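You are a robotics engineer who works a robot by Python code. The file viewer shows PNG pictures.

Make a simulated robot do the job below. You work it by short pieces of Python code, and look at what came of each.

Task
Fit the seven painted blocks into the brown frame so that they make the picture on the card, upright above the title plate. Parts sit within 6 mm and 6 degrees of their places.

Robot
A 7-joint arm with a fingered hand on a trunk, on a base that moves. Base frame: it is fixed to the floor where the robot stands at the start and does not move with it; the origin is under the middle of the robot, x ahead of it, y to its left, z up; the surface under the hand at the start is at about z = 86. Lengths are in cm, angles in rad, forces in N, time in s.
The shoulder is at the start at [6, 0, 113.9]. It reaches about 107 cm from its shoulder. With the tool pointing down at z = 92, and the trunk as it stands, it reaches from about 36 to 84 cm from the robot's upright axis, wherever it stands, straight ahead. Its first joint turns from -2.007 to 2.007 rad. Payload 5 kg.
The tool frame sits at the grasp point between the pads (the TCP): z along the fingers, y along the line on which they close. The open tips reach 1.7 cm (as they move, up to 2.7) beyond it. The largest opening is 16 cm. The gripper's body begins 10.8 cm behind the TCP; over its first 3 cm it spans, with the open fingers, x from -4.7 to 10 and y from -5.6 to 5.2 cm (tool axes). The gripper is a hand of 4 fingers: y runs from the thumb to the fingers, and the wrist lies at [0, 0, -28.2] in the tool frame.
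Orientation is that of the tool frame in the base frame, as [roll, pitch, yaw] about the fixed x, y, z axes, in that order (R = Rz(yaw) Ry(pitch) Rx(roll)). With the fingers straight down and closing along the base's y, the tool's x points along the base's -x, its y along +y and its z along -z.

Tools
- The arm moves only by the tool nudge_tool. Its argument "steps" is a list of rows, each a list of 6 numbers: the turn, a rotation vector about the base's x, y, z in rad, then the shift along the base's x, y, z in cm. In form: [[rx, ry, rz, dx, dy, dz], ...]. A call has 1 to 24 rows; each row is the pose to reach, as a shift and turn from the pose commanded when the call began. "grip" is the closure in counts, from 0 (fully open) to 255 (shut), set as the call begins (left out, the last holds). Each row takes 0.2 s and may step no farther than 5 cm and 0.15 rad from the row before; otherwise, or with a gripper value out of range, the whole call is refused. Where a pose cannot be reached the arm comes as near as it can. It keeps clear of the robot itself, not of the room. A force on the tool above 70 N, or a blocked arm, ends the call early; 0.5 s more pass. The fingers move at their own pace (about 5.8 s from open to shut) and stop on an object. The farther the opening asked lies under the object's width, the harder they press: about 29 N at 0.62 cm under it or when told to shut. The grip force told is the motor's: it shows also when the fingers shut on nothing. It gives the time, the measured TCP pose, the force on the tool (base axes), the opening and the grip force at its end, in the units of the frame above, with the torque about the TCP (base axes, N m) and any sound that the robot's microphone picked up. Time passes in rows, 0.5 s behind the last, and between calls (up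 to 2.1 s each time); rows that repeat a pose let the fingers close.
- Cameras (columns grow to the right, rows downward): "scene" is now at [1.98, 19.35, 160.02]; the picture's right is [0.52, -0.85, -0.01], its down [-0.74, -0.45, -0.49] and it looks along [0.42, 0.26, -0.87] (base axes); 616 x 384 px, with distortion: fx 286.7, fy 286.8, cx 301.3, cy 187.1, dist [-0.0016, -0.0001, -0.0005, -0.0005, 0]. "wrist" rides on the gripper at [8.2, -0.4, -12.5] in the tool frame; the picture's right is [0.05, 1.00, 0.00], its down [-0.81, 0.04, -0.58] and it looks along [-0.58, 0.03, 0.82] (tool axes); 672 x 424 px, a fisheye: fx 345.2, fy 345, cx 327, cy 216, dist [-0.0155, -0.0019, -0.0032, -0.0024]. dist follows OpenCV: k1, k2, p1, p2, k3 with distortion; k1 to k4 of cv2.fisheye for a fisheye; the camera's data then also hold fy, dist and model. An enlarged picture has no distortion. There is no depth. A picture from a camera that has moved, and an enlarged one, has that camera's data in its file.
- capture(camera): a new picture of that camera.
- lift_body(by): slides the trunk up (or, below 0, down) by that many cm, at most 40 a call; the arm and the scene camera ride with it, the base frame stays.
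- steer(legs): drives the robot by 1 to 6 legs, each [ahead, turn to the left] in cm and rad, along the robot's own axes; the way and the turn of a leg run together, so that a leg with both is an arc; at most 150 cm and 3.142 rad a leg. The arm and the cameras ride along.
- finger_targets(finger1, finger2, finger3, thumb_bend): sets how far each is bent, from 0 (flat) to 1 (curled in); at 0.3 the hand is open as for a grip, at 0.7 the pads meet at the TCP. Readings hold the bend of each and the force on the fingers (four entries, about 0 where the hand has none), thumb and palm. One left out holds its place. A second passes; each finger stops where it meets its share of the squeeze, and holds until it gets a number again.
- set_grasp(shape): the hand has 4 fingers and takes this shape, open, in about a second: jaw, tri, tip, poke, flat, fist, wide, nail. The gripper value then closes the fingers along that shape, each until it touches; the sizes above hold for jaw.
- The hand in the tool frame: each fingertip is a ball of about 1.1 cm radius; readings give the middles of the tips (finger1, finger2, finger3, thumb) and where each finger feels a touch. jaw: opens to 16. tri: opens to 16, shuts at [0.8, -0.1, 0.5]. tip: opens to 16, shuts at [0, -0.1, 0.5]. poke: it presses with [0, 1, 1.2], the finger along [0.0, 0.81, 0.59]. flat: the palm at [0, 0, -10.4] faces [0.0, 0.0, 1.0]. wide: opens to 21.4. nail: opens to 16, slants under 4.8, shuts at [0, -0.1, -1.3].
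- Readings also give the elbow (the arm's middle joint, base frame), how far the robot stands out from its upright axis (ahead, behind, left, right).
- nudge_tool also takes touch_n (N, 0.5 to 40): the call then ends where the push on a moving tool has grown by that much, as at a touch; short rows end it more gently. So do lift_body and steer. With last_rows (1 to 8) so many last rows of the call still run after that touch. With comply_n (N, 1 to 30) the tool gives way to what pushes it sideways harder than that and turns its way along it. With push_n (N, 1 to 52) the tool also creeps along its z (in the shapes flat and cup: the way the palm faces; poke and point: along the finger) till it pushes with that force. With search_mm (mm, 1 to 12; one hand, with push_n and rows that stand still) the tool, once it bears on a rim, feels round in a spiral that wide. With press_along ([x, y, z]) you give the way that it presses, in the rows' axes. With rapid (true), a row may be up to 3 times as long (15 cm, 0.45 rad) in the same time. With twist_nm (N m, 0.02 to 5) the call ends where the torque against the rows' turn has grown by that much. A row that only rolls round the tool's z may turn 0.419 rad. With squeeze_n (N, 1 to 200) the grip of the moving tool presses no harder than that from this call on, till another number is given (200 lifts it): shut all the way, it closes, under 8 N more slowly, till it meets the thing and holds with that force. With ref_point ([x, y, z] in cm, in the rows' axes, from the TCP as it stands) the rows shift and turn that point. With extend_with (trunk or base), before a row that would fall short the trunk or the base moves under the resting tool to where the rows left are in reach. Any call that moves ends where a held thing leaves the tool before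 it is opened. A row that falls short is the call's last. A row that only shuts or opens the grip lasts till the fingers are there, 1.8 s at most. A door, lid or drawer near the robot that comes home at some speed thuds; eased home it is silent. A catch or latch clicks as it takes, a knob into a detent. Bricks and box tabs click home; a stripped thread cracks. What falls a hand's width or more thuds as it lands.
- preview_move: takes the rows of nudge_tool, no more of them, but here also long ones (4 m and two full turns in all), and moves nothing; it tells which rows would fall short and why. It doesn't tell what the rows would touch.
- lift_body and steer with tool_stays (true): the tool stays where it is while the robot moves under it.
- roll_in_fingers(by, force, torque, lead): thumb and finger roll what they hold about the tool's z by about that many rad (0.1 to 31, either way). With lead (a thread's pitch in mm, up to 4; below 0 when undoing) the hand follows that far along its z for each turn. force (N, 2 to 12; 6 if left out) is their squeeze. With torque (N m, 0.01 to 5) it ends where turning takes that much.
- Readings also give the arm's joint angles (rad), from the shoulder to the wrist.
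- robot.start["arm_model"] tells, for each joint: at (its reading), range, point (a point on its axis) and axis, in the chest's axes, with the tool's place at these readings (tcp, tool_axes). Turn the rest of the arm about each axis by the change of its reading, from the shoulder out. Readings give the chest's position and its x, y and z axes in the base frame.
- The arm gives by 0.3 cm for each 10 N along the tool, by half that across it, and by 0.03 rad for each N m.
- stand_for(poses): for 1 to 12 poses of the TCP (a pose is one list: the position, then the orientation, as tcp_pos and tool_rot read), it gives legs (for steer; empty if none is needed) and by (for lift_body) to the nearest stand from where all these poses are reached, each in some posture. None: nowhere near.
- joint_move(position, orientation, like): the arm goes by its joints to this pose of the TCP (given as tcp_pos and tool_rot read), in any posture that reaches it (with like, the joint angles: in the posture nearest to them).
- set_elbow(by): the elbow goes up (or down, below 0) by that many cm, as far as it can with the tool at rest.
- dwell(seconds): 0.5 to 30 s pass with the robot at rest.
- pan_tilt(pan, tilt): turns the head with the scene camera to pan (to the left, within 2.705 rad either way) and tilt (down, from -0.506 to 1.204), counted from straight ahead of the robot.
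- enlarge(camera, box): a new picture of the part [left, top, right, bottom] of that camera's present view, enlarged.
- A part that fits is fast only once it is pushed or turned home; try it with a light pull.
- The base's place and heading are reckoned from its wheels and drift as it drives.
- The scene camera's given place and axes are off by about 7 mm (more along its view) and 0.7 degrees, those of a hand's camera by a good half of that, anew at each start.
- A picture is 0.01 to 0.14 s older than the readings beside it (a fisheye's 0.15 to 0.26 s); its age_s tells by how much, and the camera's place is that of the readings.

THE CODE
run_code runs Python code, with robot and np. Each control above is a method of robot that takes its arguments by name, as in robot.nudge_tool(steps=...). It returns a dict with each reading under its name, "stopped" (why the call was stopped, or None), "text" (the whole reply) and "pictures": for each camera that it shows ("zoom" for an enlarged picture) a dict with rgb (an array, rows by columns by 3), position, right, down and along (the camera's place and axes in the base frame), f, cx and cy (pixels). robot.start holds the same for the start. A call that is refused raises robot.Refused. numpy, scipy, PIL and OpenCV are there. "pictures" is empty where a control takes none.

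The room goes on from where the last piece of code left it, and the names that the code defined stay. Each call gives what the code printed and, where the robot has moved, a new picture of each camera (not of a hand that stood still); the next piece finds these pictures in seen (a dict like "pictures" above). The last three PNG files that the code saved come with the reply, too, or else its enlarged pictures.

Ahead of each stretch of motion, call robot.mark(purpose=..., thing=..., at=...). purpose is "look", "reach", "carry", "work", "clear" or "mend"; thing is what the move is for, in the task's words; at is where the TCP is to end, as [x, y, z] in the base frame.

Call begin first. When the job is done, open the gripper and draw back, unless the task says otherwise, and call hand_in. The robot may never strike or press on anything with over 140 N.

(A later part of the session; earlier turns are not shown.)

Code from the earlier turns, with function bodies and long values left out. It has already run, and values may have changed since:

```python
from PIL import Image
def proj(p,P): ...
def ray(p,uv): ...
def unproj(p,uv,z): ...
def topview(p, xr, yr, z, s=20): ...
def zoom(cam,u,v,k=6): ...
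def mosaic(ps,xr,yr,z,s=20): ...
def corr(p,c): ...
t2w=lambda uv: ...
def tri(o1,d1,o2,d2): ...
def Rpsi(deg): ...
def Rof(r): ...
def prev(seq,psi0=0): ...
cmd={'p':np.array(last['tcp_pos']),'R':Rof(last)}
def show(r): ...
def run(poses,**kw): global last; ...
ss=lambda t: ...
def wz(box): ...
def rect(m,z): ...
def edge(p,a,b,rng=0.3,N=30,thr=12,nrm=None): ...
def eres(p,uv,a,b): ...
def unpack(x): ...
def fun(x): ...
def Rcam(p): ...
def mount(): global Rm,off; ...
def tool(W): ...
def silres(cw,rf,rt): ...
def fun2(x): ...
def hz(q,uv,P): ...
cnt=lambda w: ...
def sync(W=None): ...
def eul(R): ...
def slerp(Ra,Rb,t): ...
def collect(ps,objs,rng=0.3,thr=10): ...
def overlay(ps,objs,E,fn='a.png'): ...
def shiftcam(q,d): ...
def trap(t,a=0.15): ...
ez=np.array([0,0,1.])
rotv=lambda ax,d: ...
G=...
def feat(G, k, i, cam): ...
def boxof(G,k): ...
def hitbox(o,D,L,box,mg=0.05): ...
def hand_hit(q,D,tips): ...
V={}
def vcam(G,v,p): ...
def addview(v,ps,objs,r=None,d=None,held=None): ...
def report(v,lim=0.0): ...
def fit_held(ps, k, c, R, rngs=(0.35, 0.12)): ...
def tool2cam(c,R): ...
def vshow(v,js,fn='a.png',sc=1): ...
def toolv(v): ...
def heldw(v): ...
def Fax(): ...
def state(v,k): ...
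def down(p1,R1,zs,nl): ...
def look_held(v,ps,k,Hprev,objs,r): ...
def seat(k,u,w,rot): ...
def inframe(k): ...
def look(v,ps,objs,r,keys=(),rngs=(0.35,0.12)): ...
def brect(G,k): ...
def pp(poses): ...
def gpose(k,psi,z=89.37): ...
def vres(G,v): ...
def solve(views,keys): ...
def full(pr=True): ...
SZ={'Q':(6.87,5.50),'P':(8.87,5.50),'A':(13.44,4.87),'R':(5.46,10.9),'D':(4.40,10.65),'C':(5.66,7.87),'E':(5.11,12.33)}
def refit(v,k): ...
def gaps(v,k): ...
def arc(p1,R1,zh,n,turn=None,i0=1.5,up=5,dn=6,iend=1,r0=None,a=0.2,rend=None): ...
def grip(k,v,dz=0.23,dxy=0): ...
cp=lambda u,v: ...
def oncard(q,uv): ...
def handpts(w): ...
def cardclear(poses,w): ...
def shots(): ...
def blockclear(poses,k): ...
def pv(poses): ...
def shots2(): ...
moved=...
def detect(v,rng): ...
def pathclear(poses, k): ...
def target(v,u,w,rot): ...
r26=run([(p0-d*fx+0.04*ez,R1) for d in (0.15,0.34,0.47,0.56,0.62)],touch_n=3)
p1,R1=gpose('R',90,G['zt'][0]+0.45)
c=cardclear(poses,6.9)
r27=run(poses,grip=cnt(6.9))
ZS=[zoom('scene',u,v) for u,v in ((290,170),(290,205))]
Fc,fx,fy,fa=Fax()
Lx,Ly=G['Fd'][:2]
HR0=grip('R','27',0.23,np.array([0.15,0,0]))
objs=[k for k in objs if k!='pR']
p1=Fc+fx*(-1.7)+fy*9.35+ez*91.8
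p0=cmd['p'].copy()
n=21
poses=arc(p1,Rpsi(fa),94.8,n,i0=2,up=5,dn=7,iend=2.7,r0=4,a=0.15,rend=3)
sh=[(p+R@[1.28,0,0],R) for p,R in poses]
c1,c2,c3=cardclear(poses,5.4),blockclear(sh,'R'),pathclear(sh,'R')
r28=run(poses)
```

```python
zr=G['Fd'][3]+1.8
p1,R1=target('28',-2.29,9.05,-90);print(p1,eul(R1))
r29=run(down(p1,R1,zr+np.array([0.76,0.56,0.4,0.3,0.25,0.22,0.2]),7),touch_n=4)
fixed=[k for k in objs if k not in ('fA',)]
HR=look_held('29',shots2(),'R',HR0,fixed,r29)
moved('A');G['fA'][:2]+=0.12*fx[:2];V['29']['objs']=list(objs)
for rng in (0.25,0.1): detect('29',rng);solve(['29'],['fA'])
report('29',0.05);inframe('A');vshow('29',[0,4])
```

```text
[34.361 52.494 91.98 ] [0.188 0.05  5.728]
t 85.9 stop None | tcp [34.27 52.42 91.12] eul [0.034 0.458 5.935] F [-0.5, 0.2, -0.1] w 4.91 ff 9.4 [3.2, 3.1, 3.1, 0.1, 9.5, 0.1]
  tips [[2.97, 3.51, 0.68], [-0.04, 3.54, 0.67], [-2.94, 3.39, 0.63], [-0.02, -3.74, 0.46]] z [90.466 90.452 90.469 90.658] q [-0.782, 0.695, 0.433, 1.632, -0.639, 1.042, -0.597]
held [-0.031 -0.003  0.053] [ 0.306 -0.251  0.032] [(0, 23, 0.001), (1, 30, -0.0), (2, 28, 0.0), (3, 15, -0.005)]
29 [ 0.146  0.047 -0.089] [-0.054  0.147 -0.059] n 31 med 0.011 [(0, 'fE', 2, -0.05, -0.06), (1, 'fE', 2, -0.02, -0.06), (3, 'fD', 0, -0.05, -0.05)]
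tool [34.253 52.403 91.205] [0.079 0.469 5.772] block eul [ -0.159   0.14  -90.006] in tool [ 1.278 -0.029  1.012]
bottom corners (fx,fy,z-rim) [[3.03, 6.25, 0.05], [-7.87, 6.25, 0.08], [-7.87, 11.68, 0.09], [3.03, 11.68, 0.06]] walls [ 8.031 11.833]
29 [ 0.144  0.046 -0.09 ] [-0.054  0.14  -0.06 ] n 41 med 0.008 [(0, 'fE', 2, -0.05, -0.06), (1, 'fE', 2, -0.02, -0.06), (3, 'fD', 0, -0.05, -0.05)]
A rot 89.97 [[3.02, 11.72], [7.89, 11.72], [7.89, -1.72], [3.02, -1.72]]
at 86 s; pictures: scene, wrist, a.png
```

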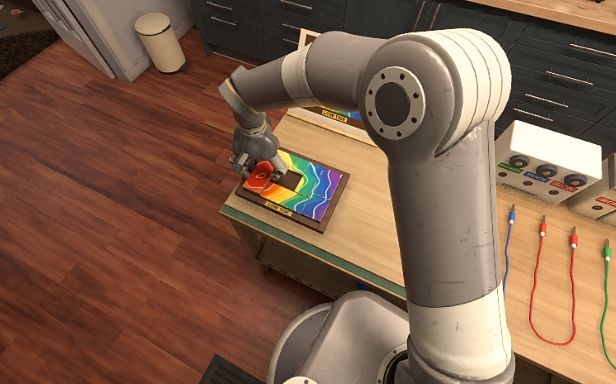

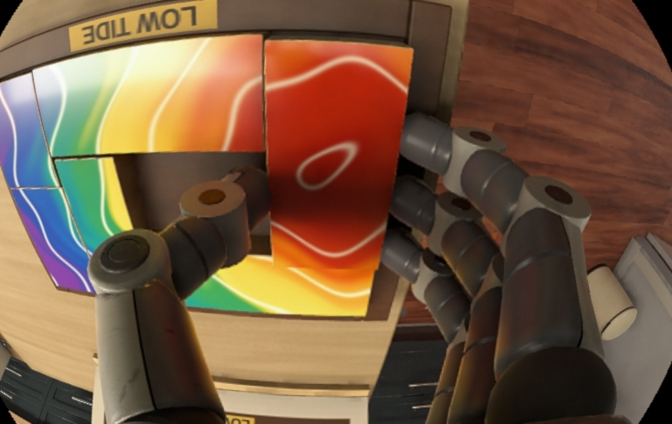

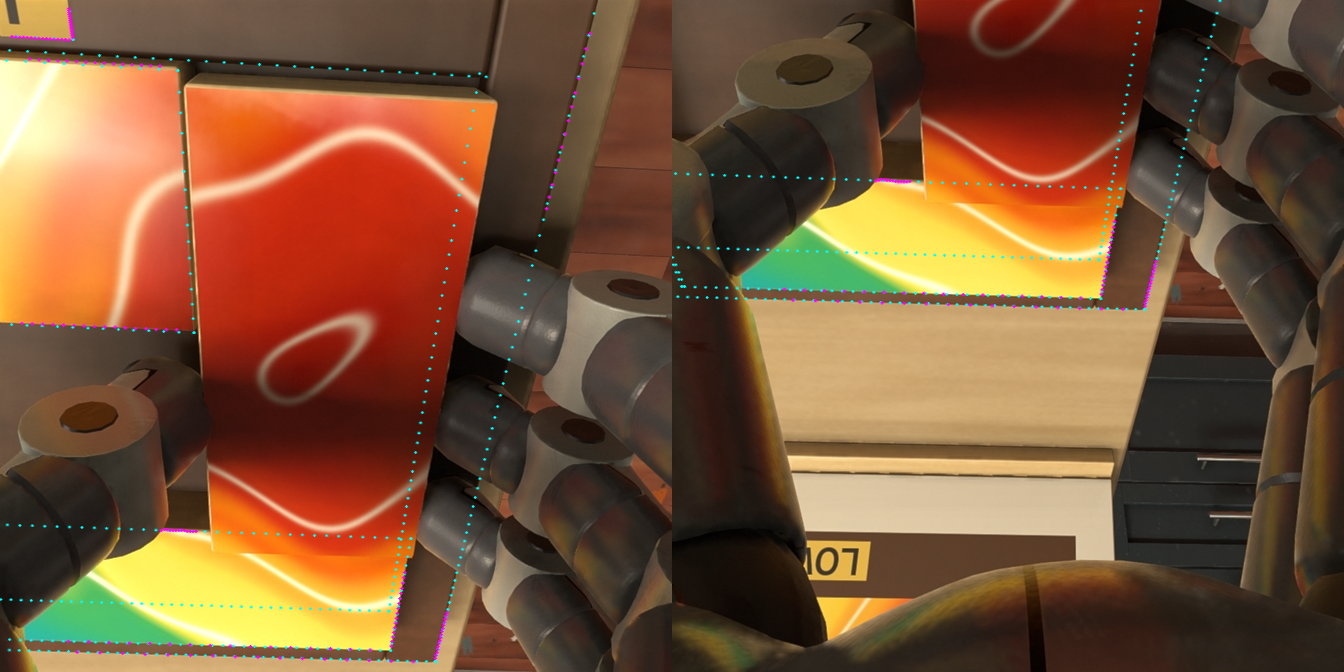

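```python
cmd['p'],cmd['R']=toolv('29');p0=cmd['p'].copy();R1=cmd['R']
r30=run([(p0+a*fx+b*fy-ez*d,R1) for a,b,d in ((0.05,0.06,0.02),(0.11,0.09,0.06),(0.15,0.09,0.09))],touch_n=3)
HR=look_held('30',shots2(),'R',HR0,fixed,r30)
moved('A');G['fA'][:2]+=0.12*fx[:2];V['30']['objs']=list(objs)
for rng in (0.25,0.1): detect('30',rng);solve(['30'],['fA'])
report('30',0.05);inframe('A');vshow('30',[0,4])
```

```text
t 86.7 stop None | tcp [34.46 52.46 91.21] eul [0.091 0.286 5.935] F [-1.6, 0.3, 1.0] w 4.91 ff 10.2 [3.2, 3.3, 4.2, 0.0, 9.4, 0.1]
  tips [[2.97, 3.51, 0.68], [-0.04, 3.54, 0.67], [-2.94, 3.39, 0.63], [-0.02, -3.74, 0.46]] z [90.55  90.545 90.571 90.744] q [-0.78, 0.696, 0.433, 1.63, -0.641, 1.04, -0.599]
held [-0.03  -0.004  0.049] [ 0.305 -0.244  0.014] [(0, 24, 0.002), (1, 30, -0.0), (2, 28, 0.001), (3, 15, 0.0)]
30 [ 0.015 -0.021  0.026] [ 0.015  0.12  -0.09 ] n 30 med 0.011 [(0, 'fE', 2, -0.01, -0.06), (1, 'fE', 2, -0.01, -0.06), (3, 'fD', 0, -0.06, -0.05)]
tool [34.381 52.422 91.139] [0.054 0.477 5.783] block eul [ -0.168   0.122 -90.013] in tool [ 1.278 -0.029  1.015]
bottom corners (fx,fy,z-rim) [[3.16, 6.26, -0.02], [-7.74, 6.26, 0.01], [-7.74, 11.69, 0.02], [3.16, 11.69, -0.01]] walls [ 8.031 11.833]
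30 [ 0.012 -0.018  0.022] [ 0.011  0.108 -0.09 ] n 41 med 0.008 [(0, 'fE', 2, -0.05, -0.06), (1, 'fE', 2, -0.01, -0.06), (3, 'fD', 0, -0.06, -0.06)]
A rot 89.74 [[3.16, 11.74], [8.03, 11.71], [7.97, -1.72], [3.1, -1.7]]
at 87 s; pictures: scene, wrist, a.png
```

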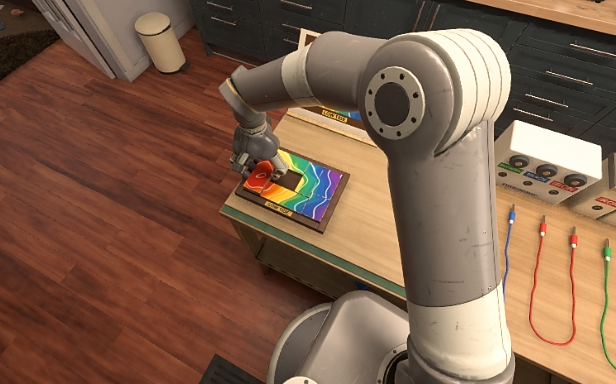

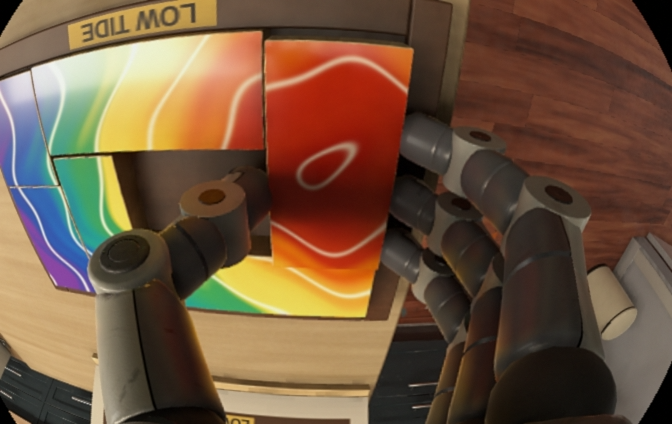

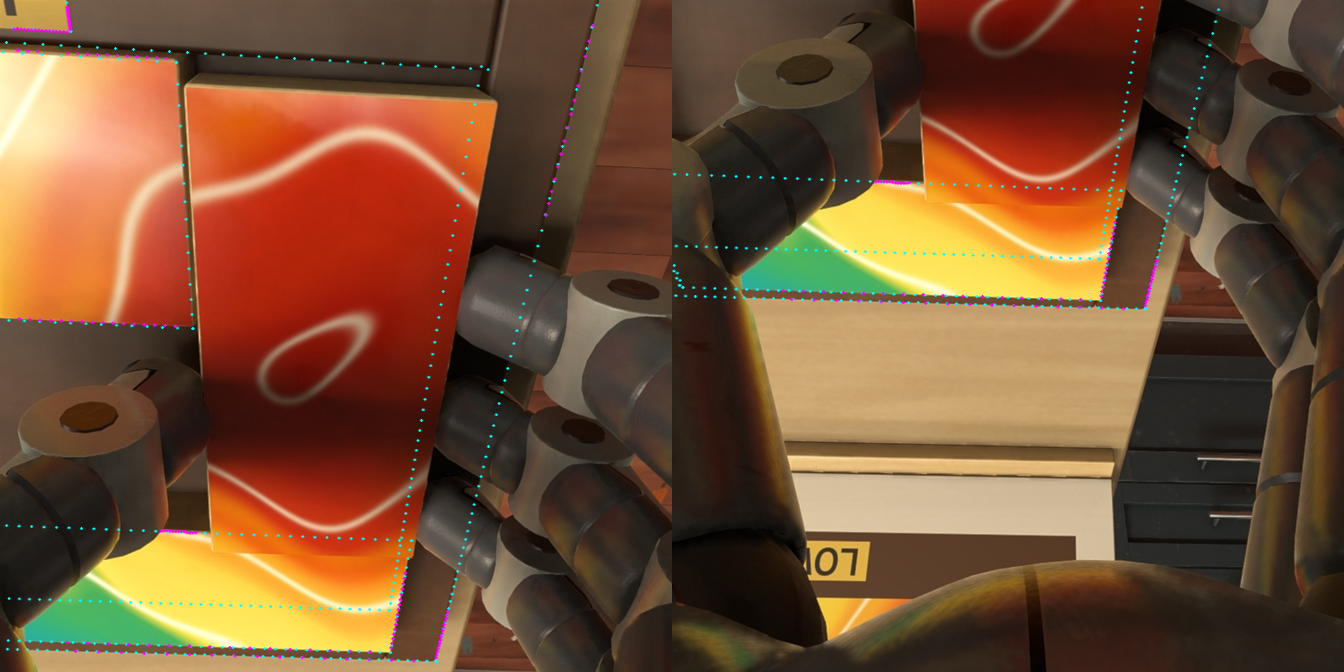

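```python
cmd['p'],cmd['R']=toolv('30');p0=cmd['p'].copy();R1=cmd['R']
r=run([(p0+(-0.13*fx+0.1*fy)*s_,R1) for s_ in (0.5,1)])
look_held('31',shots2(),'R',HR0,list(objs),r);g_=gaps('31','R');print(g_)
if g_[0]>-Lx/2+0.03 and g_[3]<Ly/2-0.025:
    robot.mark(purpose='clear',thing='red painted block',at=[p0[0],p0[1],95])
    r32=run([(cmd['p'],cmd['R'])],grip=cnt(6.2))
    seat('R',(g_[0]+g_[1])/2,(g_[2]+g_[3])/2,-90);objs=objs+['fR']
    look('32',shots2(),objs,r32,['fR'],rngs=(0.25,0.08));full();[inframe(k) for k in 'REDA'];vshow('32',[0,3])
else: vshow('31',[0,1])
```

```text
t 87.3 stop None | tcp [34.46 52.49 91.2 ] eul [0.149 0.344 5.821] F [-0.6, -1.1, 1.7] w 4.91 ff 9.7 [3.1, 3.8, 4.7, 0.0, 9.8, 0.0]
  tips [[2.97, 3.51, 0.68], [-0.04, 3.54, 0.67], [-2.94, 3.39, 0.63], [-0.02, -3.74, 0.46]] z [90.547 90.539 90.561 90.73 ] q [-0.782, 0.698, 0.433, 1.63, -0.641, 1.04, -0.599]
held [-0.031 -0.007  0.054] [ 0.317 -0.244  0.   ] [(0, 23, 0.002), (1, 30, 0.0), (2, 28, 0.001), (3, 15, 0.0)]
31 [ 0.017 -0.068  0.013] [ 0.039  0.099 -0.047] n 40 med 0.008 [(0, 'fE', 2, -0.05, -0.06), (1, 'fE', 0, 0.05, 0.04), (1, 'fE', 2, -0.01, -0.06), (3, 'fD', 0, -0.06, -0.06)]
tool [34.393 52.416 91.123] [0.091 0.428 5.797] block eul [ -0.107   0.159 -90.013] in tool [ 1.281 -0.028  1.011]
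bottom corners (fx,fy,z-rim) [[3.17, 6.25, -0.03], [-7.73, 6.25, -0.01], [-7.73, 11.68, 0.01], [3.17, 11.68, -0.01]] walls [ 8.031 11.833]
(np.float64(-7.730342592658893), np.float64(3.170842653281629), np.float64(6.25158156233068), np.float64(11.683921831433816))
t 88.6 stop None | tcp [34.46 52.51 91.19] eul [0.149 0.229 5.878] F [0.6, -0.7, 0.7] w 6.16 ff 0.1 [0.0, 0.4, 0.3, 0.0, 0.1, 0.1]
  tips [[2.95, 4.07, 0.58], [0.03, 4.18, 0.55], [-3.04, 4.31, 0.58], [-0.06, -4.36, 0.4]] z [90.632 90.651 90.609 90.778] q [-0.782, 0.698, 0.433, 1.628, -0.641, 1.042, -0.599]
32 [ 0.029 -0.026  0.022] [ 0.046  0.126 -0.086] n 53 med 0.005 [(0, 'fE', 2, -0.05, -0.05), (1, 'fE', 2, -0.02, -0.06)]
tool [34.389 52.471 91.121] [0.085 0.504 5.772]
cost 613.9520786538131
{'cw': [-0.211, -0.087, 0.091, -0.01, -0.0, 0.004], 'zt': [89.005], 'zs': [90.268], 'F': [36.282, 43.572, 0.102], 'Fd': [16.062, 23.658, 1.786, 89.273, 88.512], 'T': [-8.922, -0.008, 1.304, 7.983], 'bl': [0.001], 'pA': [69.269, 18.709, 0.146], 'pR': [57.903, 23.199, 0.102], 'pQ': [59.812, 9.824, 0.103], 'pD': [48.971, 22.295, 0.103], 'pC': [50.346, 8.843, 0.102], 'pE': [40.15, 20.385, 0.102], 'pP': [30.382, 22.902, 0.102], 'sA': [13.399, 4.862], 'sR': [5.361, 10.878], 'sQ': [6.811, 5.442], 'sD': [4.332, 10.627], 'sC': [5.653, 7.85], 'sE': [5.045, 12.336], 'sP': [8.856, 5.43], 'fQ': [32.74, 34.142, 0.098], 'fP': [40.585, 35.015, 3.244], 'fD': [39.226, 39.942, 1.667], 'fD1': [39.118, 40.125, 1.702], 'fP1': [40.587, 35.019, 3.242], 'fA': [41.317, 49.117, 1.669], 'fD2': [39.122, 39.93, 1.674], 'fE': [30.849, 42.922, 0.104], 'fE1': [30.994, 42.984, 0.099], 'fA1': [41.166, 49.111, 1.673], 'fA2': [41.201, 49.101, 1.672], 'fR': [33.054, 52.273, -1.47]}
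R rot -90.03 [[3.12, 6.27], [-7.78, 6.27], [-7.78, 11.7], [3.12, 11.7]]
E rot 0.16 [[-2.93, 6.08], [-2.9, -6.25], [-8.01, -6.27], [-8.04, 6.06]]
D rot 89.67 [[-2.75, -1.68], [7.9, -1.74], [7.87, -6.14], [-2.78, -6.08]]
A rot 89.8 [[3.16, 11.73], [8.03, 11.72], [7.98, -1.72], [3.11, -1.71]]
at 89 s; pictures: scene, wrist, a.png
```

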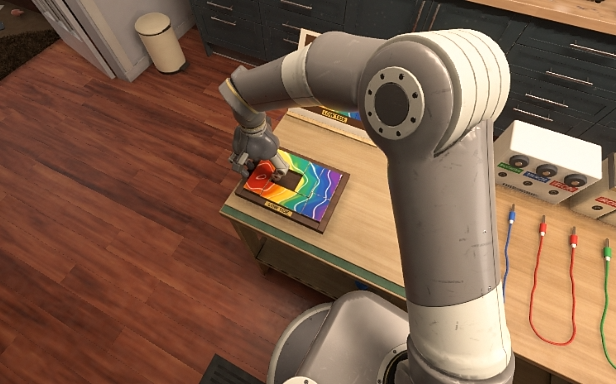

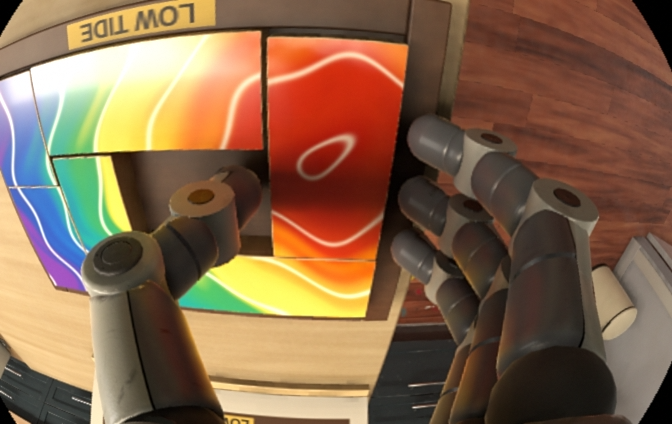

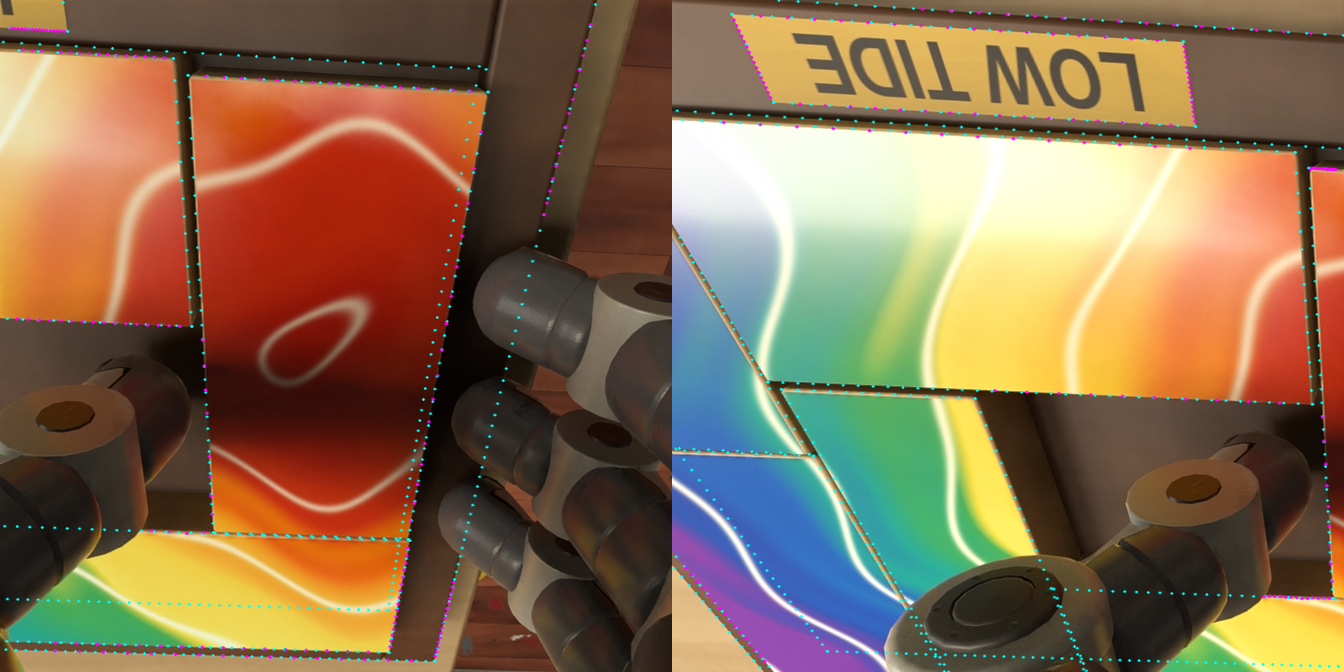

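```python
Fc,fx,fy,fa=Fax();cmd['p'],cmd['R']=toolv('32');p0=cmd['p'].copy();R1=cmd['R']
robot.mark(purpose='work',thing='red painted block',at=list(p0+0.6*fy))
r33=run([(p0+d*fy+a*fx+h*ez,R1) for d,a,h in ((0.08,0.08,0.14),(0.25,0.12,0.18),(0.38,0.12,0.18),(0.47,0.12,0.18),(0.53,0.12,0.18))],touch_n=3)
moved('R');G['fR'][:2]+=0.1*fy[:2]
look('33',shots2(),objs,r33,['fR'],rngs=(0.25,0.08));inframe('R');vshow('33',[0,3])
```

```text
t 89.8 stop None | tcp [34.39 53.22 91.37] eul [-0.034  0.401  5.935] F [0.2, -0.1, -0.2] w 6.14 ff 0.0 [0.0, 0.1, 0.0, 0.1, 0.2, 0.0]
  tips [[2.95, 4.07, 0.58], [0.03, 4.18, 0.55], [-3.0, 4.2, 0.65], [-0.06, -4.36, 0.4]] z [90.808 90.818 90.697 90.972] q [-0.791, 0.709, 0.431, 1.606, -0.644, 1.058, -0.604]
33 [-0.052  0.012  0.024] [ 0.02   0.06  -0.034] n 51 med 0.002 []
tool [34.397 53.079 91.265] [0.057 0.417 5.804]
R rot -89.65 [[3.14, 6.41], [-7.76, 6.34], [-7.79, 11.77], [3.11, 11.84]]
at 90 s; pictures: scene, wrist, a.png
```

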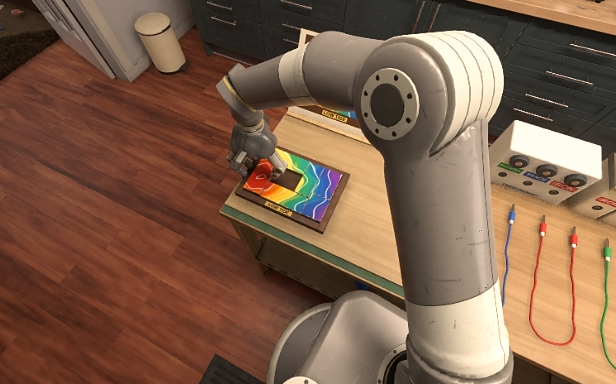

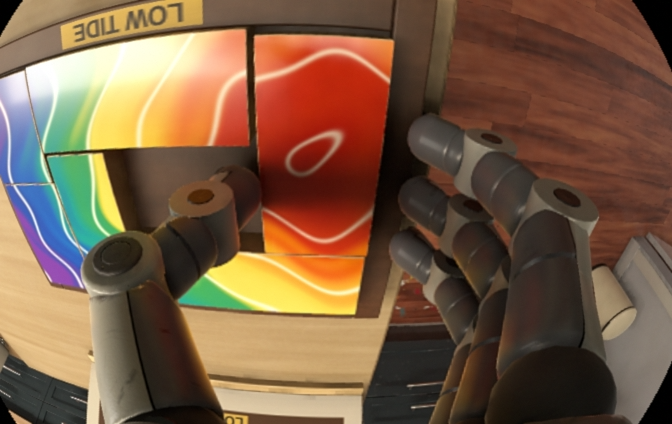

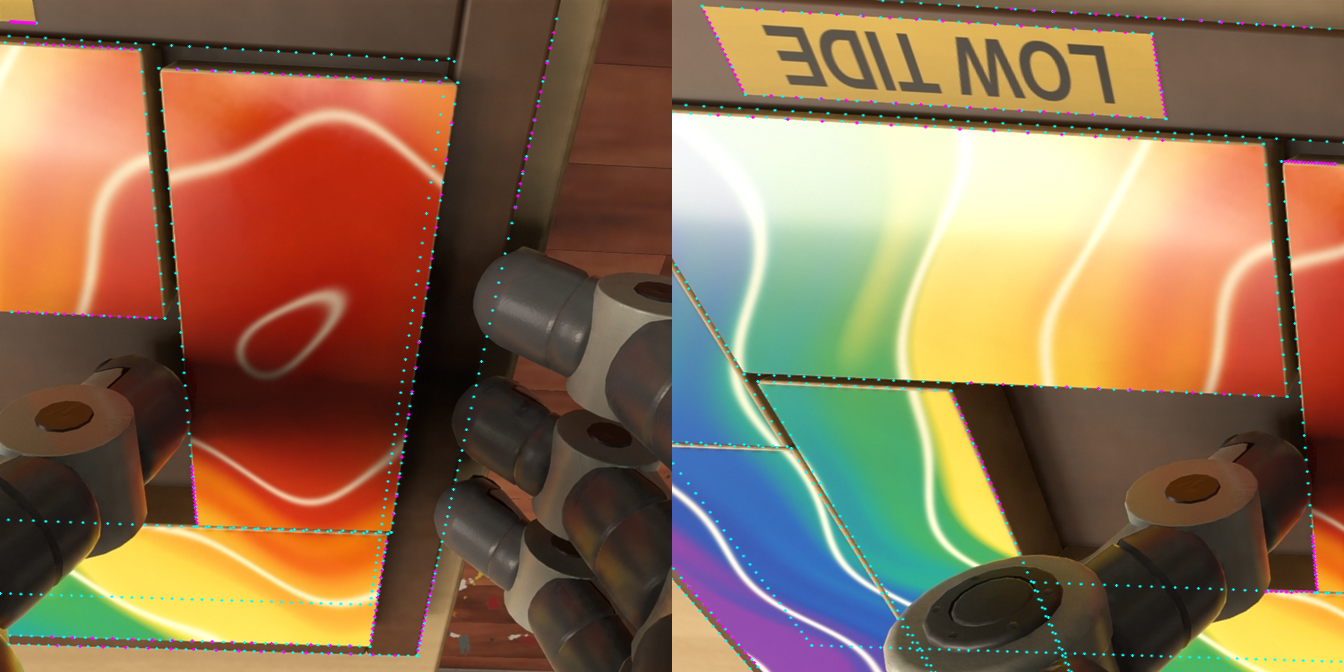

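```python
cmd['p'],cmd['R']=toolv('33');Ra=cmd['R'];tt=np.array([0,-4.36,0.4]);c0=cmd['p']+Ra@tt
u0,w0=(c0-Fc)@fx,(c0-Fc)@fy;print(u0,w0,c0[2])
poses=[]
for w,ti in ((w0-0.1,4),(w0-0.45,9),(w0-1.0,11),(w0-1.7,11),(w0-2.4,11),(w0-3.1,11),(w0-3.8,11),(0.8,11),(0.25,11),(-0.1,11),(-0.3,11),(-0.42,11),(-0.52,11),(-0.6,11),(-0.68,11),(-0.75,11),(-0.82,11),(-0.88,11)):
    R=rotv(fx,ti)@Ra;c=Fc+fx*(u0+(0.7-u0)*ss((w0-w)/(w0-0.1)))+fy*w+ez*90.9;poses.append((c-R@tt,R))
pv(poses)
robot.mark(purpose='work',thing='narrow green-blue painted block',at=list(poses[-1][0]))
r34=run(poses,touch_n=3);print(r34.get('touch'))
moved('D');moved('P');G['fD'][:2]-=0.1*fy[:2];G['fP'][:2]-=0.05*fy[:2]
look('34',shots2(),objs,r34,['fD','fP'],rngs=(0.3,0.1));[inframe(k) for k in 'DP'];vshow('34',[0,3]);print((cmd['p']+cmd['R']@tt-Fc)@fy)
```

```text
-0.9146975273053473 5.289690637706604 90.86105873451659
every row is in reach
t 94.4 stop None | tcp [36.53 47.13 92.19] eul [11.207  0.172  5.42 ] F [-0.4, 0.5, 0.8] w 6.14 ff 0.1 [0.0, 0.1, 0.1, 0.1, 0.8, 0.1]
  tips [[2.95, 4.07, 0.58], [0.03, 4.18, 0.55], [-3.0, 4.2, 0.65], [-0.06, -4.36, 0.4]] z [92.421 92.463 92.36  90.95 ] q [-0.503, 0.55, 0.55, 1.911, -0.463, 0.709, -0.668]
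[None, None, None, [-0.01, -5.43, 0.88]]
34 [-0.152 -0.058  0.16 ] [ 0.161  0.235 -0.028] n 48 med 0.007 []
tool [36.571 46.985 92.171] [11.363  0.411  5.367]
D rot 89.99 [[-2.78, -1.86], [7.87, -1.87], [7.87, -6.27], [-2.78, -6.26]]
P rot 180.16 [[-1.01, -11.71], [-1.03, -6.21], [7.84, -6.18], [7.86, -11.68]]
-0.8298750324509578
at 94 s; pictures: scene, wrist, a.png
```

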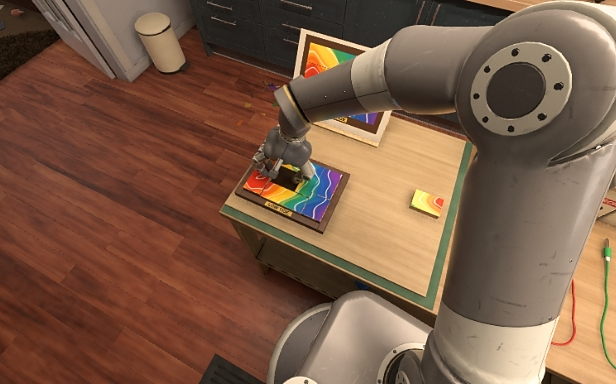

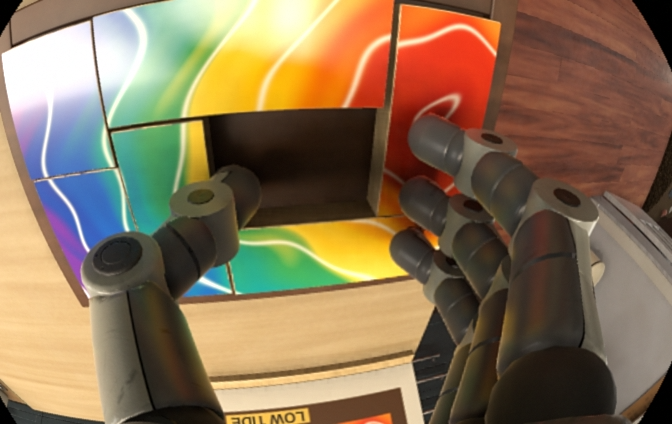

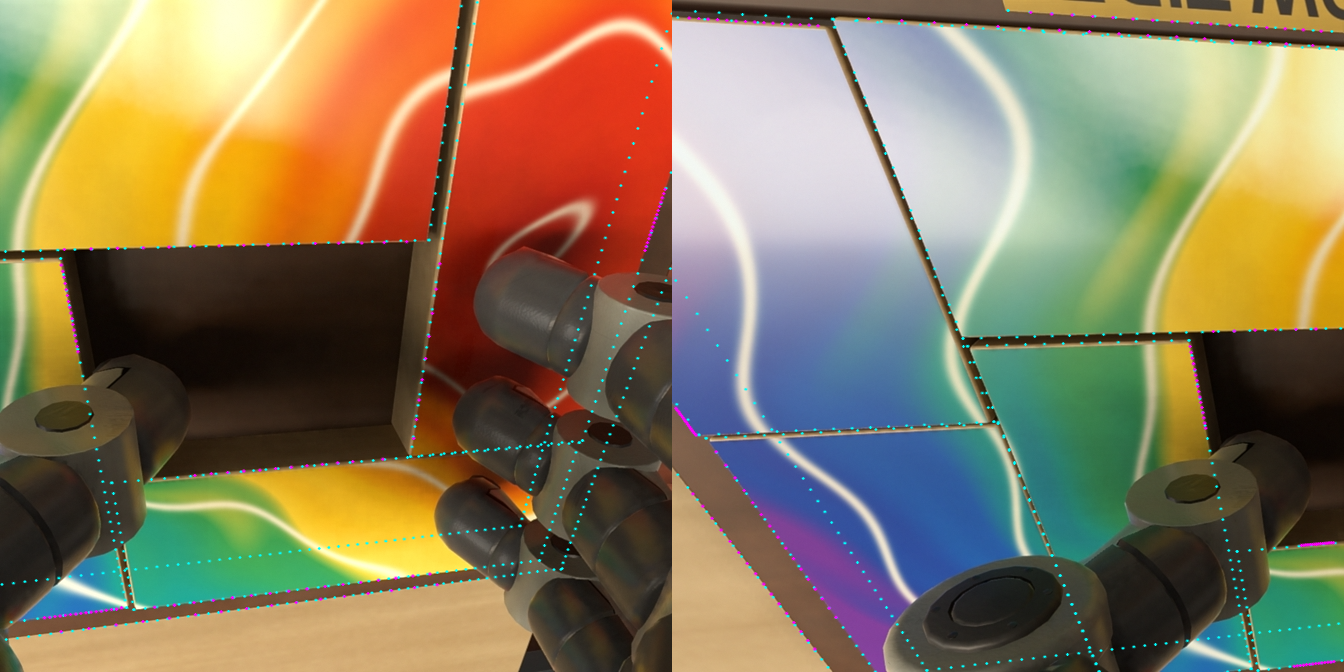

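```python
p1,R1=gpose('C',-90,G['zt'][0]+0.5)
poses=arc(p1,R1,95,21,i0=1.7,up=4,dn=7,iend=3,r0=2.5,a=0.15)
for i,d in enumerate((0.2,0.3,0.15)): poses[i][0][:]+=d*fy
pv(poses);c=cardclear(poses,7);assert min(c)>3
robot.mark(purpose='reach',thing='yellow-red painted block',at=list(p1))
r35=run(poses,grip=cnt(7.2))
look('35',shots2(),objs,r35);print(p1,eul(R1))
ZS=[zoom('scene',u,v) for u,v in ((290,170),(290,205),(305,190))]
addview('S35',ZS,list(objs),d=G['vS27']);V['S35']['k']=2
for rng in (0.3,0.12): detect('S35',rng);solve(['S35'],[])
full();report('35',0.05);print(toolv('35')[0]);report('S35',0.05);[inframe(k) for k in 'QPDAER'];vshow('35',[0,4])
Image.fromarray(mosaic([vcam(G,'S35',p) for p in ZS],(23,50),(27,60),G['zs'][0],33)).save('b.png')
```

```text
every row is in reach
t 99.0 stop None | tcp [50.27  8.97 89.34] eul [ -0.435  -0.172 -83.8  ] F [1.3, -0.4, 0.5] w 7.22 ff 0.1 [0.0, 0.1, 0.0, 0.1, 0.0, 0.0]
  tips [[2.99, 4.56, 0.58], [0.03, 4.57, 0.64], [-2.96, 4.65, 0.58], [0.03, -4.86, 0.4]] z [88.716 88.665 88.734 88.977] q [-0.126, 0.394, 0.091, 2.147, -0.25, 0.693, -0.019]
35 [0.11  0.091 0.039] [ 0.171 -0.068  0.028] n 18 med 0.008 []
tool [50.401  8.952 89.366] [ -0.302   0.013 -83.889]
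[50.346  8.843 89.505] [  0.      0.    -84.139]
cost 677.4745816715557
{'cw': [-0.205, -0.086, 0.08, -0.01, -0.001, 0.004], 'zt': [89.01], 'zs': [90.272], 'F': [36.287, 43.569, 0.101], 'Fd': [16.06, 23.657, 1.786, 89.278, 88.516], 'T': [-8.92, -0.008, 1.303, 7.983], 'bl': [0.003], 'pA': [69.249, 18.683, 0.146], 'pR': [57.889, 23.181, 0.101], 'pQ': [59.792, 9.805, 0.102], 'pD': [48.961, 22.284, 0.102], 'pC': [50.328, 8.83, 0.102], 'pE': [40.14, 20.381, 0.101], 'pP': [30.374, 22.903, 0.101], 'sA': [13.397, 4.864], 'sR': [5.353, 10.875], 'sQ': [6.811, 5.442], 'sD': [4.331, 10.627], 'sC': [5.643, 7.857], 'sE': [5.045, 12.334], 'sP': [8.857, 5.43], 'fQ': [32.738, 34.142, 0.097], 'fP': [40.604, 34.987, 3.244], 'fD': [39.24, 39.828, 1.68], 'fD1': [39.121, 40.121, 1.702], 'fP1': [40.586, 35.013, 3.242], 'fA': [41.324, 49.114, 1.668], 'fD2': [39.125, 39.925, 1.674], 'fE': [30.852, 42.919, 0.103], 'fE1': [31.0, 42.985, 0.099], 'fA1': [41.175, 49.106, 1.672], 'fA2': [41.211, 49.096, 1.671], 'fR': [33.058, 52.381, -1.463], 'fR1': [33.064, 52.274, -1.471], 'fD3': [39.23, 39.939, 1.665], 'fP2': [40.585, 35.011, 3.243]}
35 [0.095 0.071 0.013] [ 0.113 -0.057  0.04 ] n 18 med 0.005 []
[50.386  8.92  89.348]
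S35 [ 1.479  0.345 -0.102] [-0.068  0.478  0.277] n 44 med 0.009 []
Q rot -0.22 [[-1.04, -6.28], [-1.06, -11.78], [-7.93, -11.76], [-7.91, -6.26]]
P rot 180.1 [[-1.0, -11.73], [-1.01, -6.23], [7.86, -6.22], [7.87, -11.72]]
D rot 90.45 [[-2.78, -1.86], [7.87, -1.78], [7.9, -6.18], [-2.75, -6.26]]
A rot 89.78 [[3.16, 11.74], [8.03, 11.72], [7.98, -1.72], [3.11, -1.7]]
E rot 0.13 [[-2.93, 6.07], [-2.9, -6.26], [-8.01, -6.27], [-8.04, 6.06]]
R rot -89.61 [[3.14, 6.42], [-7.76, 6.34], [-7.79, 11.77], [3.11, 11.85]]
at 99 s; pictures: scene, wrist, a.png, b.png
```

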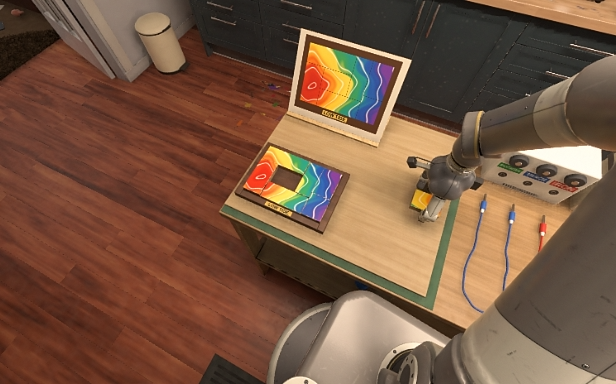

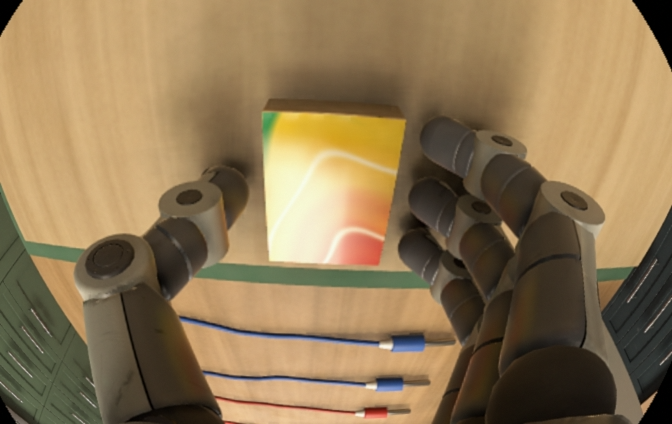

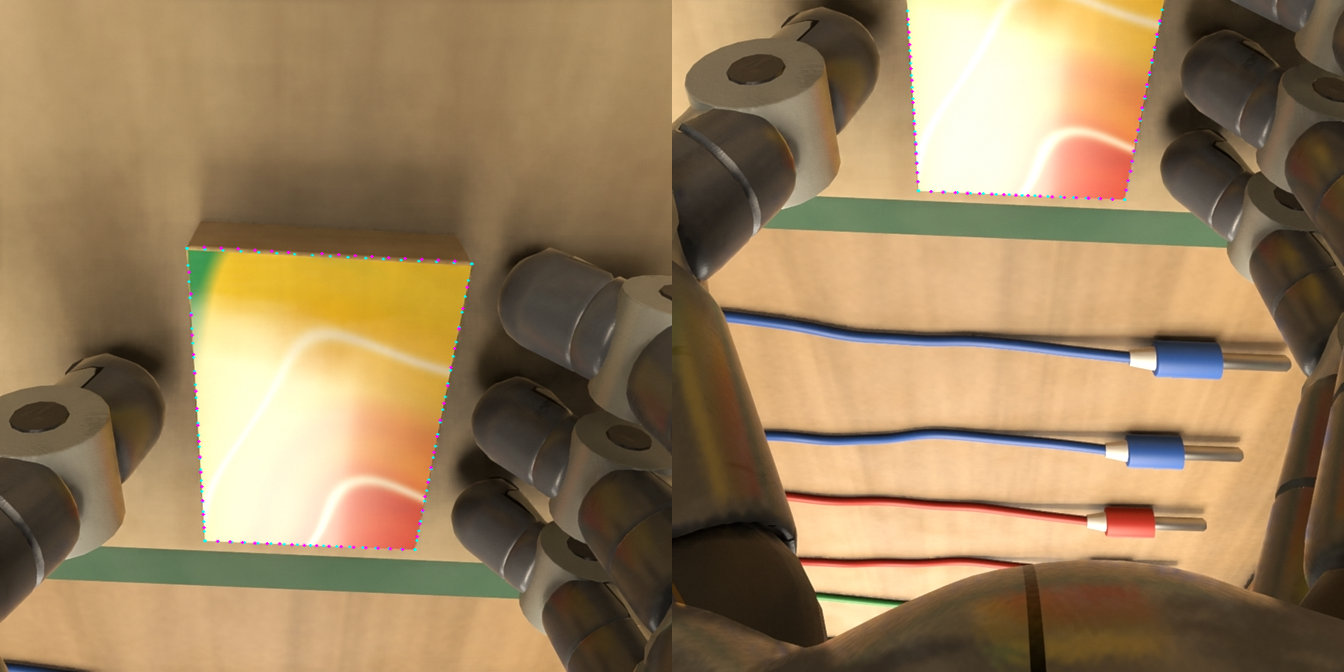

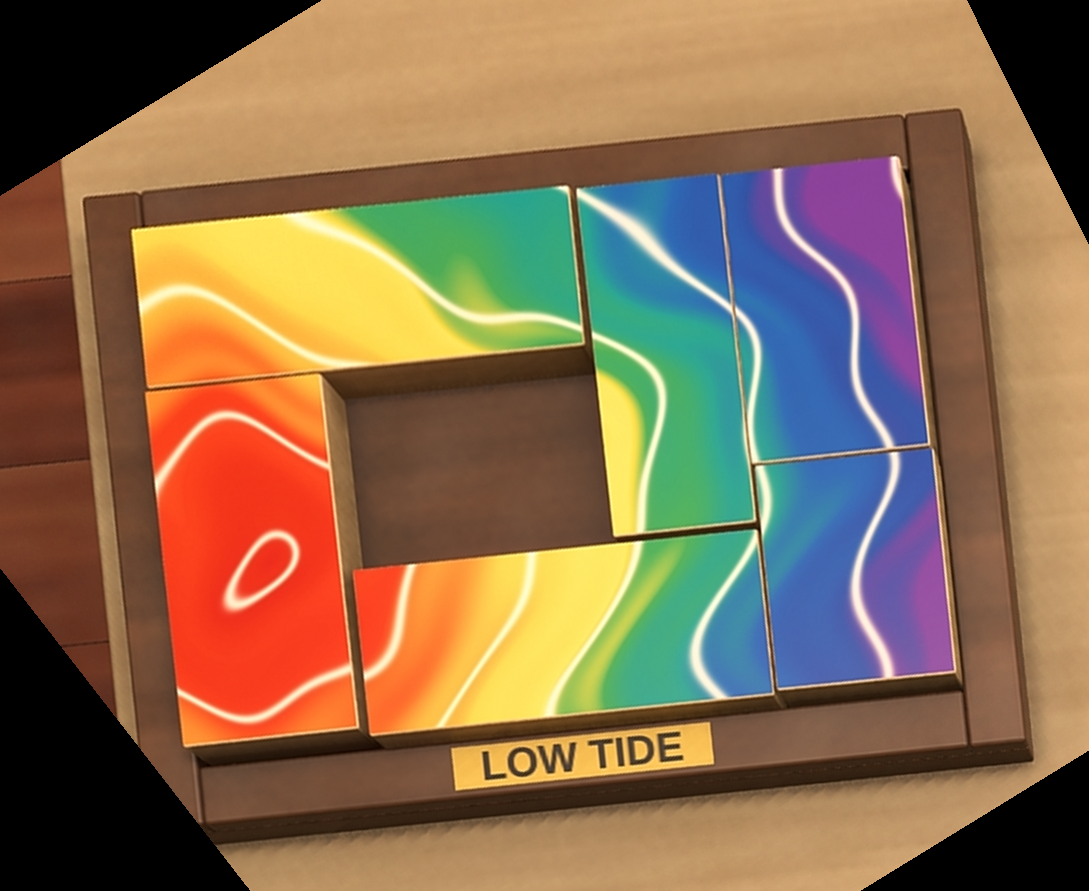

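```python
SZ['C']=(5.68,7.88)
HC0=grip('C','35',0.38,np.array([-0.06,-0.05,0]));objs=[k for k in objs if k!='pC']
HC0=(HC0[0]-HC0[1][:,2]*0.18,HC0[1],HC0[2])
Fc,fx,fy,fa=Fax();p1=Fc+fx*0.1+fy*2.28+ez*93.0
poses=arc(p1,Rpsi(fa+90),95.3,24,turn=180,i0=2,up=6,dn=7,iend=2,r0=0.8,a=0.08,rend=0);pv(poses);c=pathclear(poses,'C');print(c);assert min(c)>0.5
robot.mark(purpose='carry',thing='yellow-red painted block',at=[p1[0],p1[1],92.2])
r36=run(poses)
HC=look_held('36',shots2(),'C',HC0,list(objs),r36);print(p1);vshow('36',[0,1])
```

```text
t 101.1 stop None | tcp [50.28  8.97 89.33] eul [ -0.435  -0.172 -83.8  ] F [0.2, 0.3, -0.2] w 5.3 ff 9.8 [3.2, 3.1, 2.6, 0.0, 9.0, 0.1]
  tips [[3.06, 3.61, 0.62], [-0.04, 3.62, 0.61], [-2.98, 3.56, 0.57], [0.02, -3.86, 0.41]] z [88.673 88.693 88.742 88.949] q [-0.124, 0.394, 0.091, 2.147, -0.25, 0.691, -0.019]
[[2.93, 2.8, 0.61], [0.07, 2.87, 0.59], [-2.97, 2.75, 0.63], [0.0, -2.91, 0.48]]
every row is in reach
[9.0, 9.0, 9.0, 9.0, 9.0, 9.0, 9.0, 9.0, 9.0, 7.4, 5.4, 3.7, 3.1, 3.1, 3.1, 3.1, 3.1, 2.9, 2.6, 2.2, 1.7, 1.2, 0.9, 0.8]
t 106.3 stop None | tcp [36.11 45.94 92.93] eul [ 0.32  -0.286 95.661] F [1.1, 0.2, -1.3] w 5.3 ff 9.8 [3.2, 3.0, 2.7, 0.0, 8.8, 0.0]
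  tips [[3.06, 3.61, 0.62], [-0.04, 3.62, 0.61], [-2.98, 3.56, 0.57], [0.02, -3.86, 0.41]] z [92.315 92.34  92.395 92.498] q [-0.426, 0.656, 0.763, 1.805, -0.855, 1.059, -2.075]
held [-0.011 -0.071  0.076] [ 0.311 -0.046  0.247] [(0, 23, -0.002), (1, 14, 0.0), (2, 24, -0.004), (3, 30, 0.001)]
36 [0.051 0.006 0.193] [ 0.075 -0.045  0.047] n 31 med 0.004 []
tool [36.188 45.893 93.087] [ 0.203 -0.299 95.508] block eul [  0.054  -0.568 179.973] in tool [-0.105 -0.065  1.169]
bottom corners (fx,fy,z-rim) [[-2.65, -1.51, 1.81], [-2.65, 6.37, 1.8], [3.03, 6.37, 1.74], [3.03, -1.51, 1.75]] walls [ 8.03  11.828]
[36.157 45.848 93.   ]
at 106 s; pictures: scene, wrist, a.png
```

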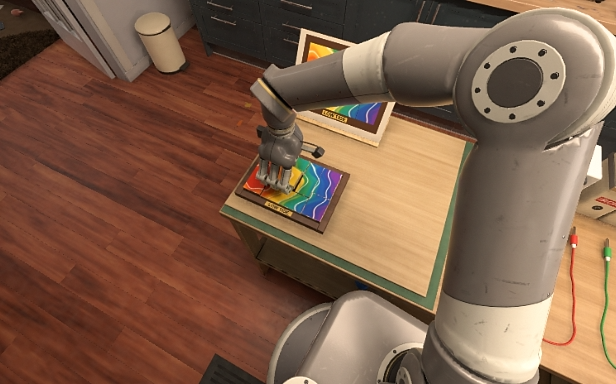

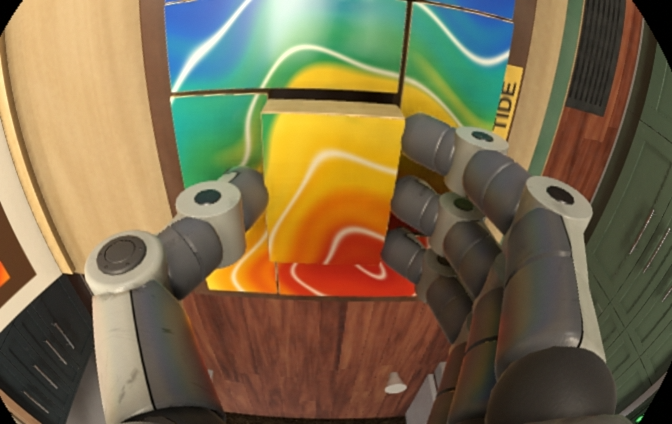

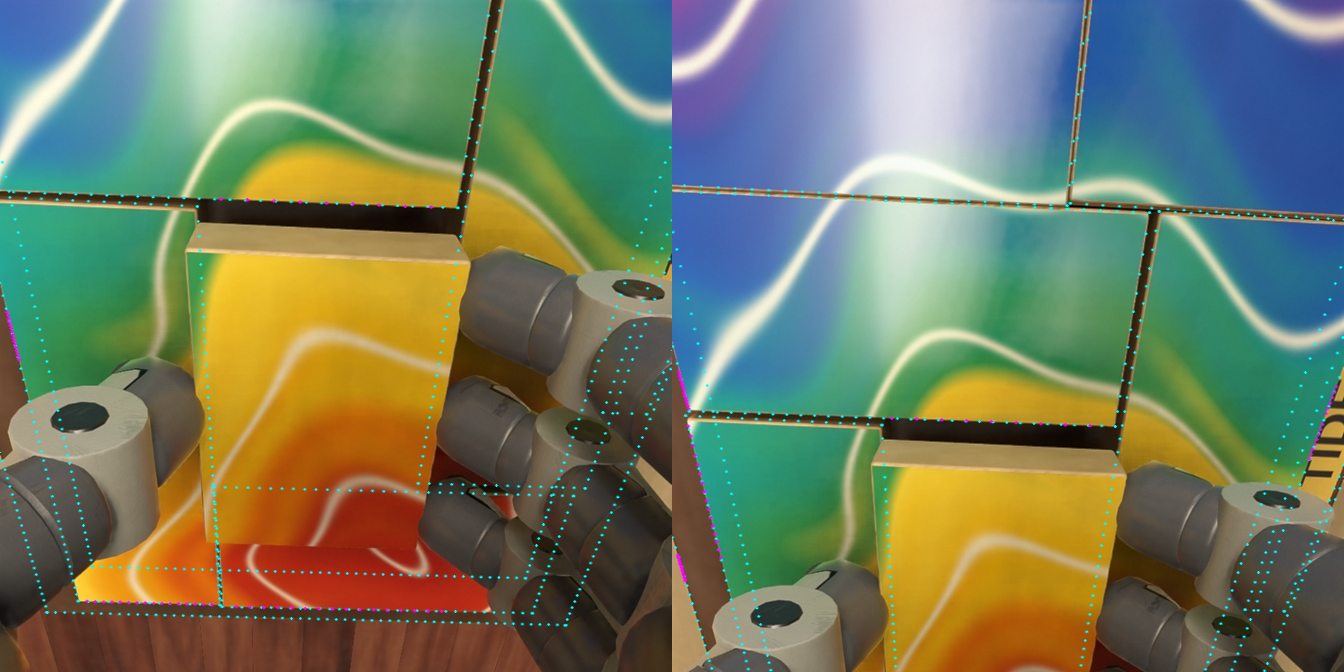

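```python
p1,R1=target('36',0.105,2.27,180.1);print(p1,eul(R1))
r37=run(down(p1,R1,[92.98,92.8,92.62,92.47,92.37,92.3,92.25],3),touch_n=2.5)
HC=look_held('37',shots2(),'C',HC0,list(objs),r37)
zc=wz([245,70,425,160]);Image.fromarray(np.hstack([V['37']['ps'][0]['rgb'],zc['rgb']])).save('a.png')
```

```text
[36.122 45.723 93.087] [ 0.203 -0.299 95.634]
t 107.9 stop None | tcp [35.95 45.63 92.23] eul [ 0.206 -0.286 96.004] F [0.1, -0.5, -0.7] w 5.3 ff 10.3 [3.3, 3.0, 2.7, 0.1, 8.9, 0.0]
  tips [[3.06, 3.61, 0.62], [-0.04, 3.62, 0.61], [-2.98, 3.56, 0.57], [0.02, -3.86, 0.41]] z [91.608 91.633 91.688 91.806] q [-0.424, 0.663, 0.759, 1.817, -0.859, 1.04, -2.072]
held [-0.01  -0.071  0.074] [0.375 0.05  0.247] [(0, 24, -0.003), (1, 13, -0.0), (2, 25, -0.004), (3, 30, 0.0)]
37 [-0.088 -0.014  0.063] [-0.048 -0.039 -0.049] n 25 med 0.003 []
tool [36.09  45.618 92.325] [ 0.345 -0.281 95.919] block eul [   0.135   -0.615 -179.615] in tool [-0.104 -0.065  1.171]
bottom corners (fx,fy,z-rim) [[-2.75, -1.79, 1.05], [-2.81, 6.09, 1.03], [2.87, 6.13, 0.97], [2.93, -1.75, 0.99]] walls [ 8.03  11.828]
at 108 s; pictures: scene, wrist, a.png
```

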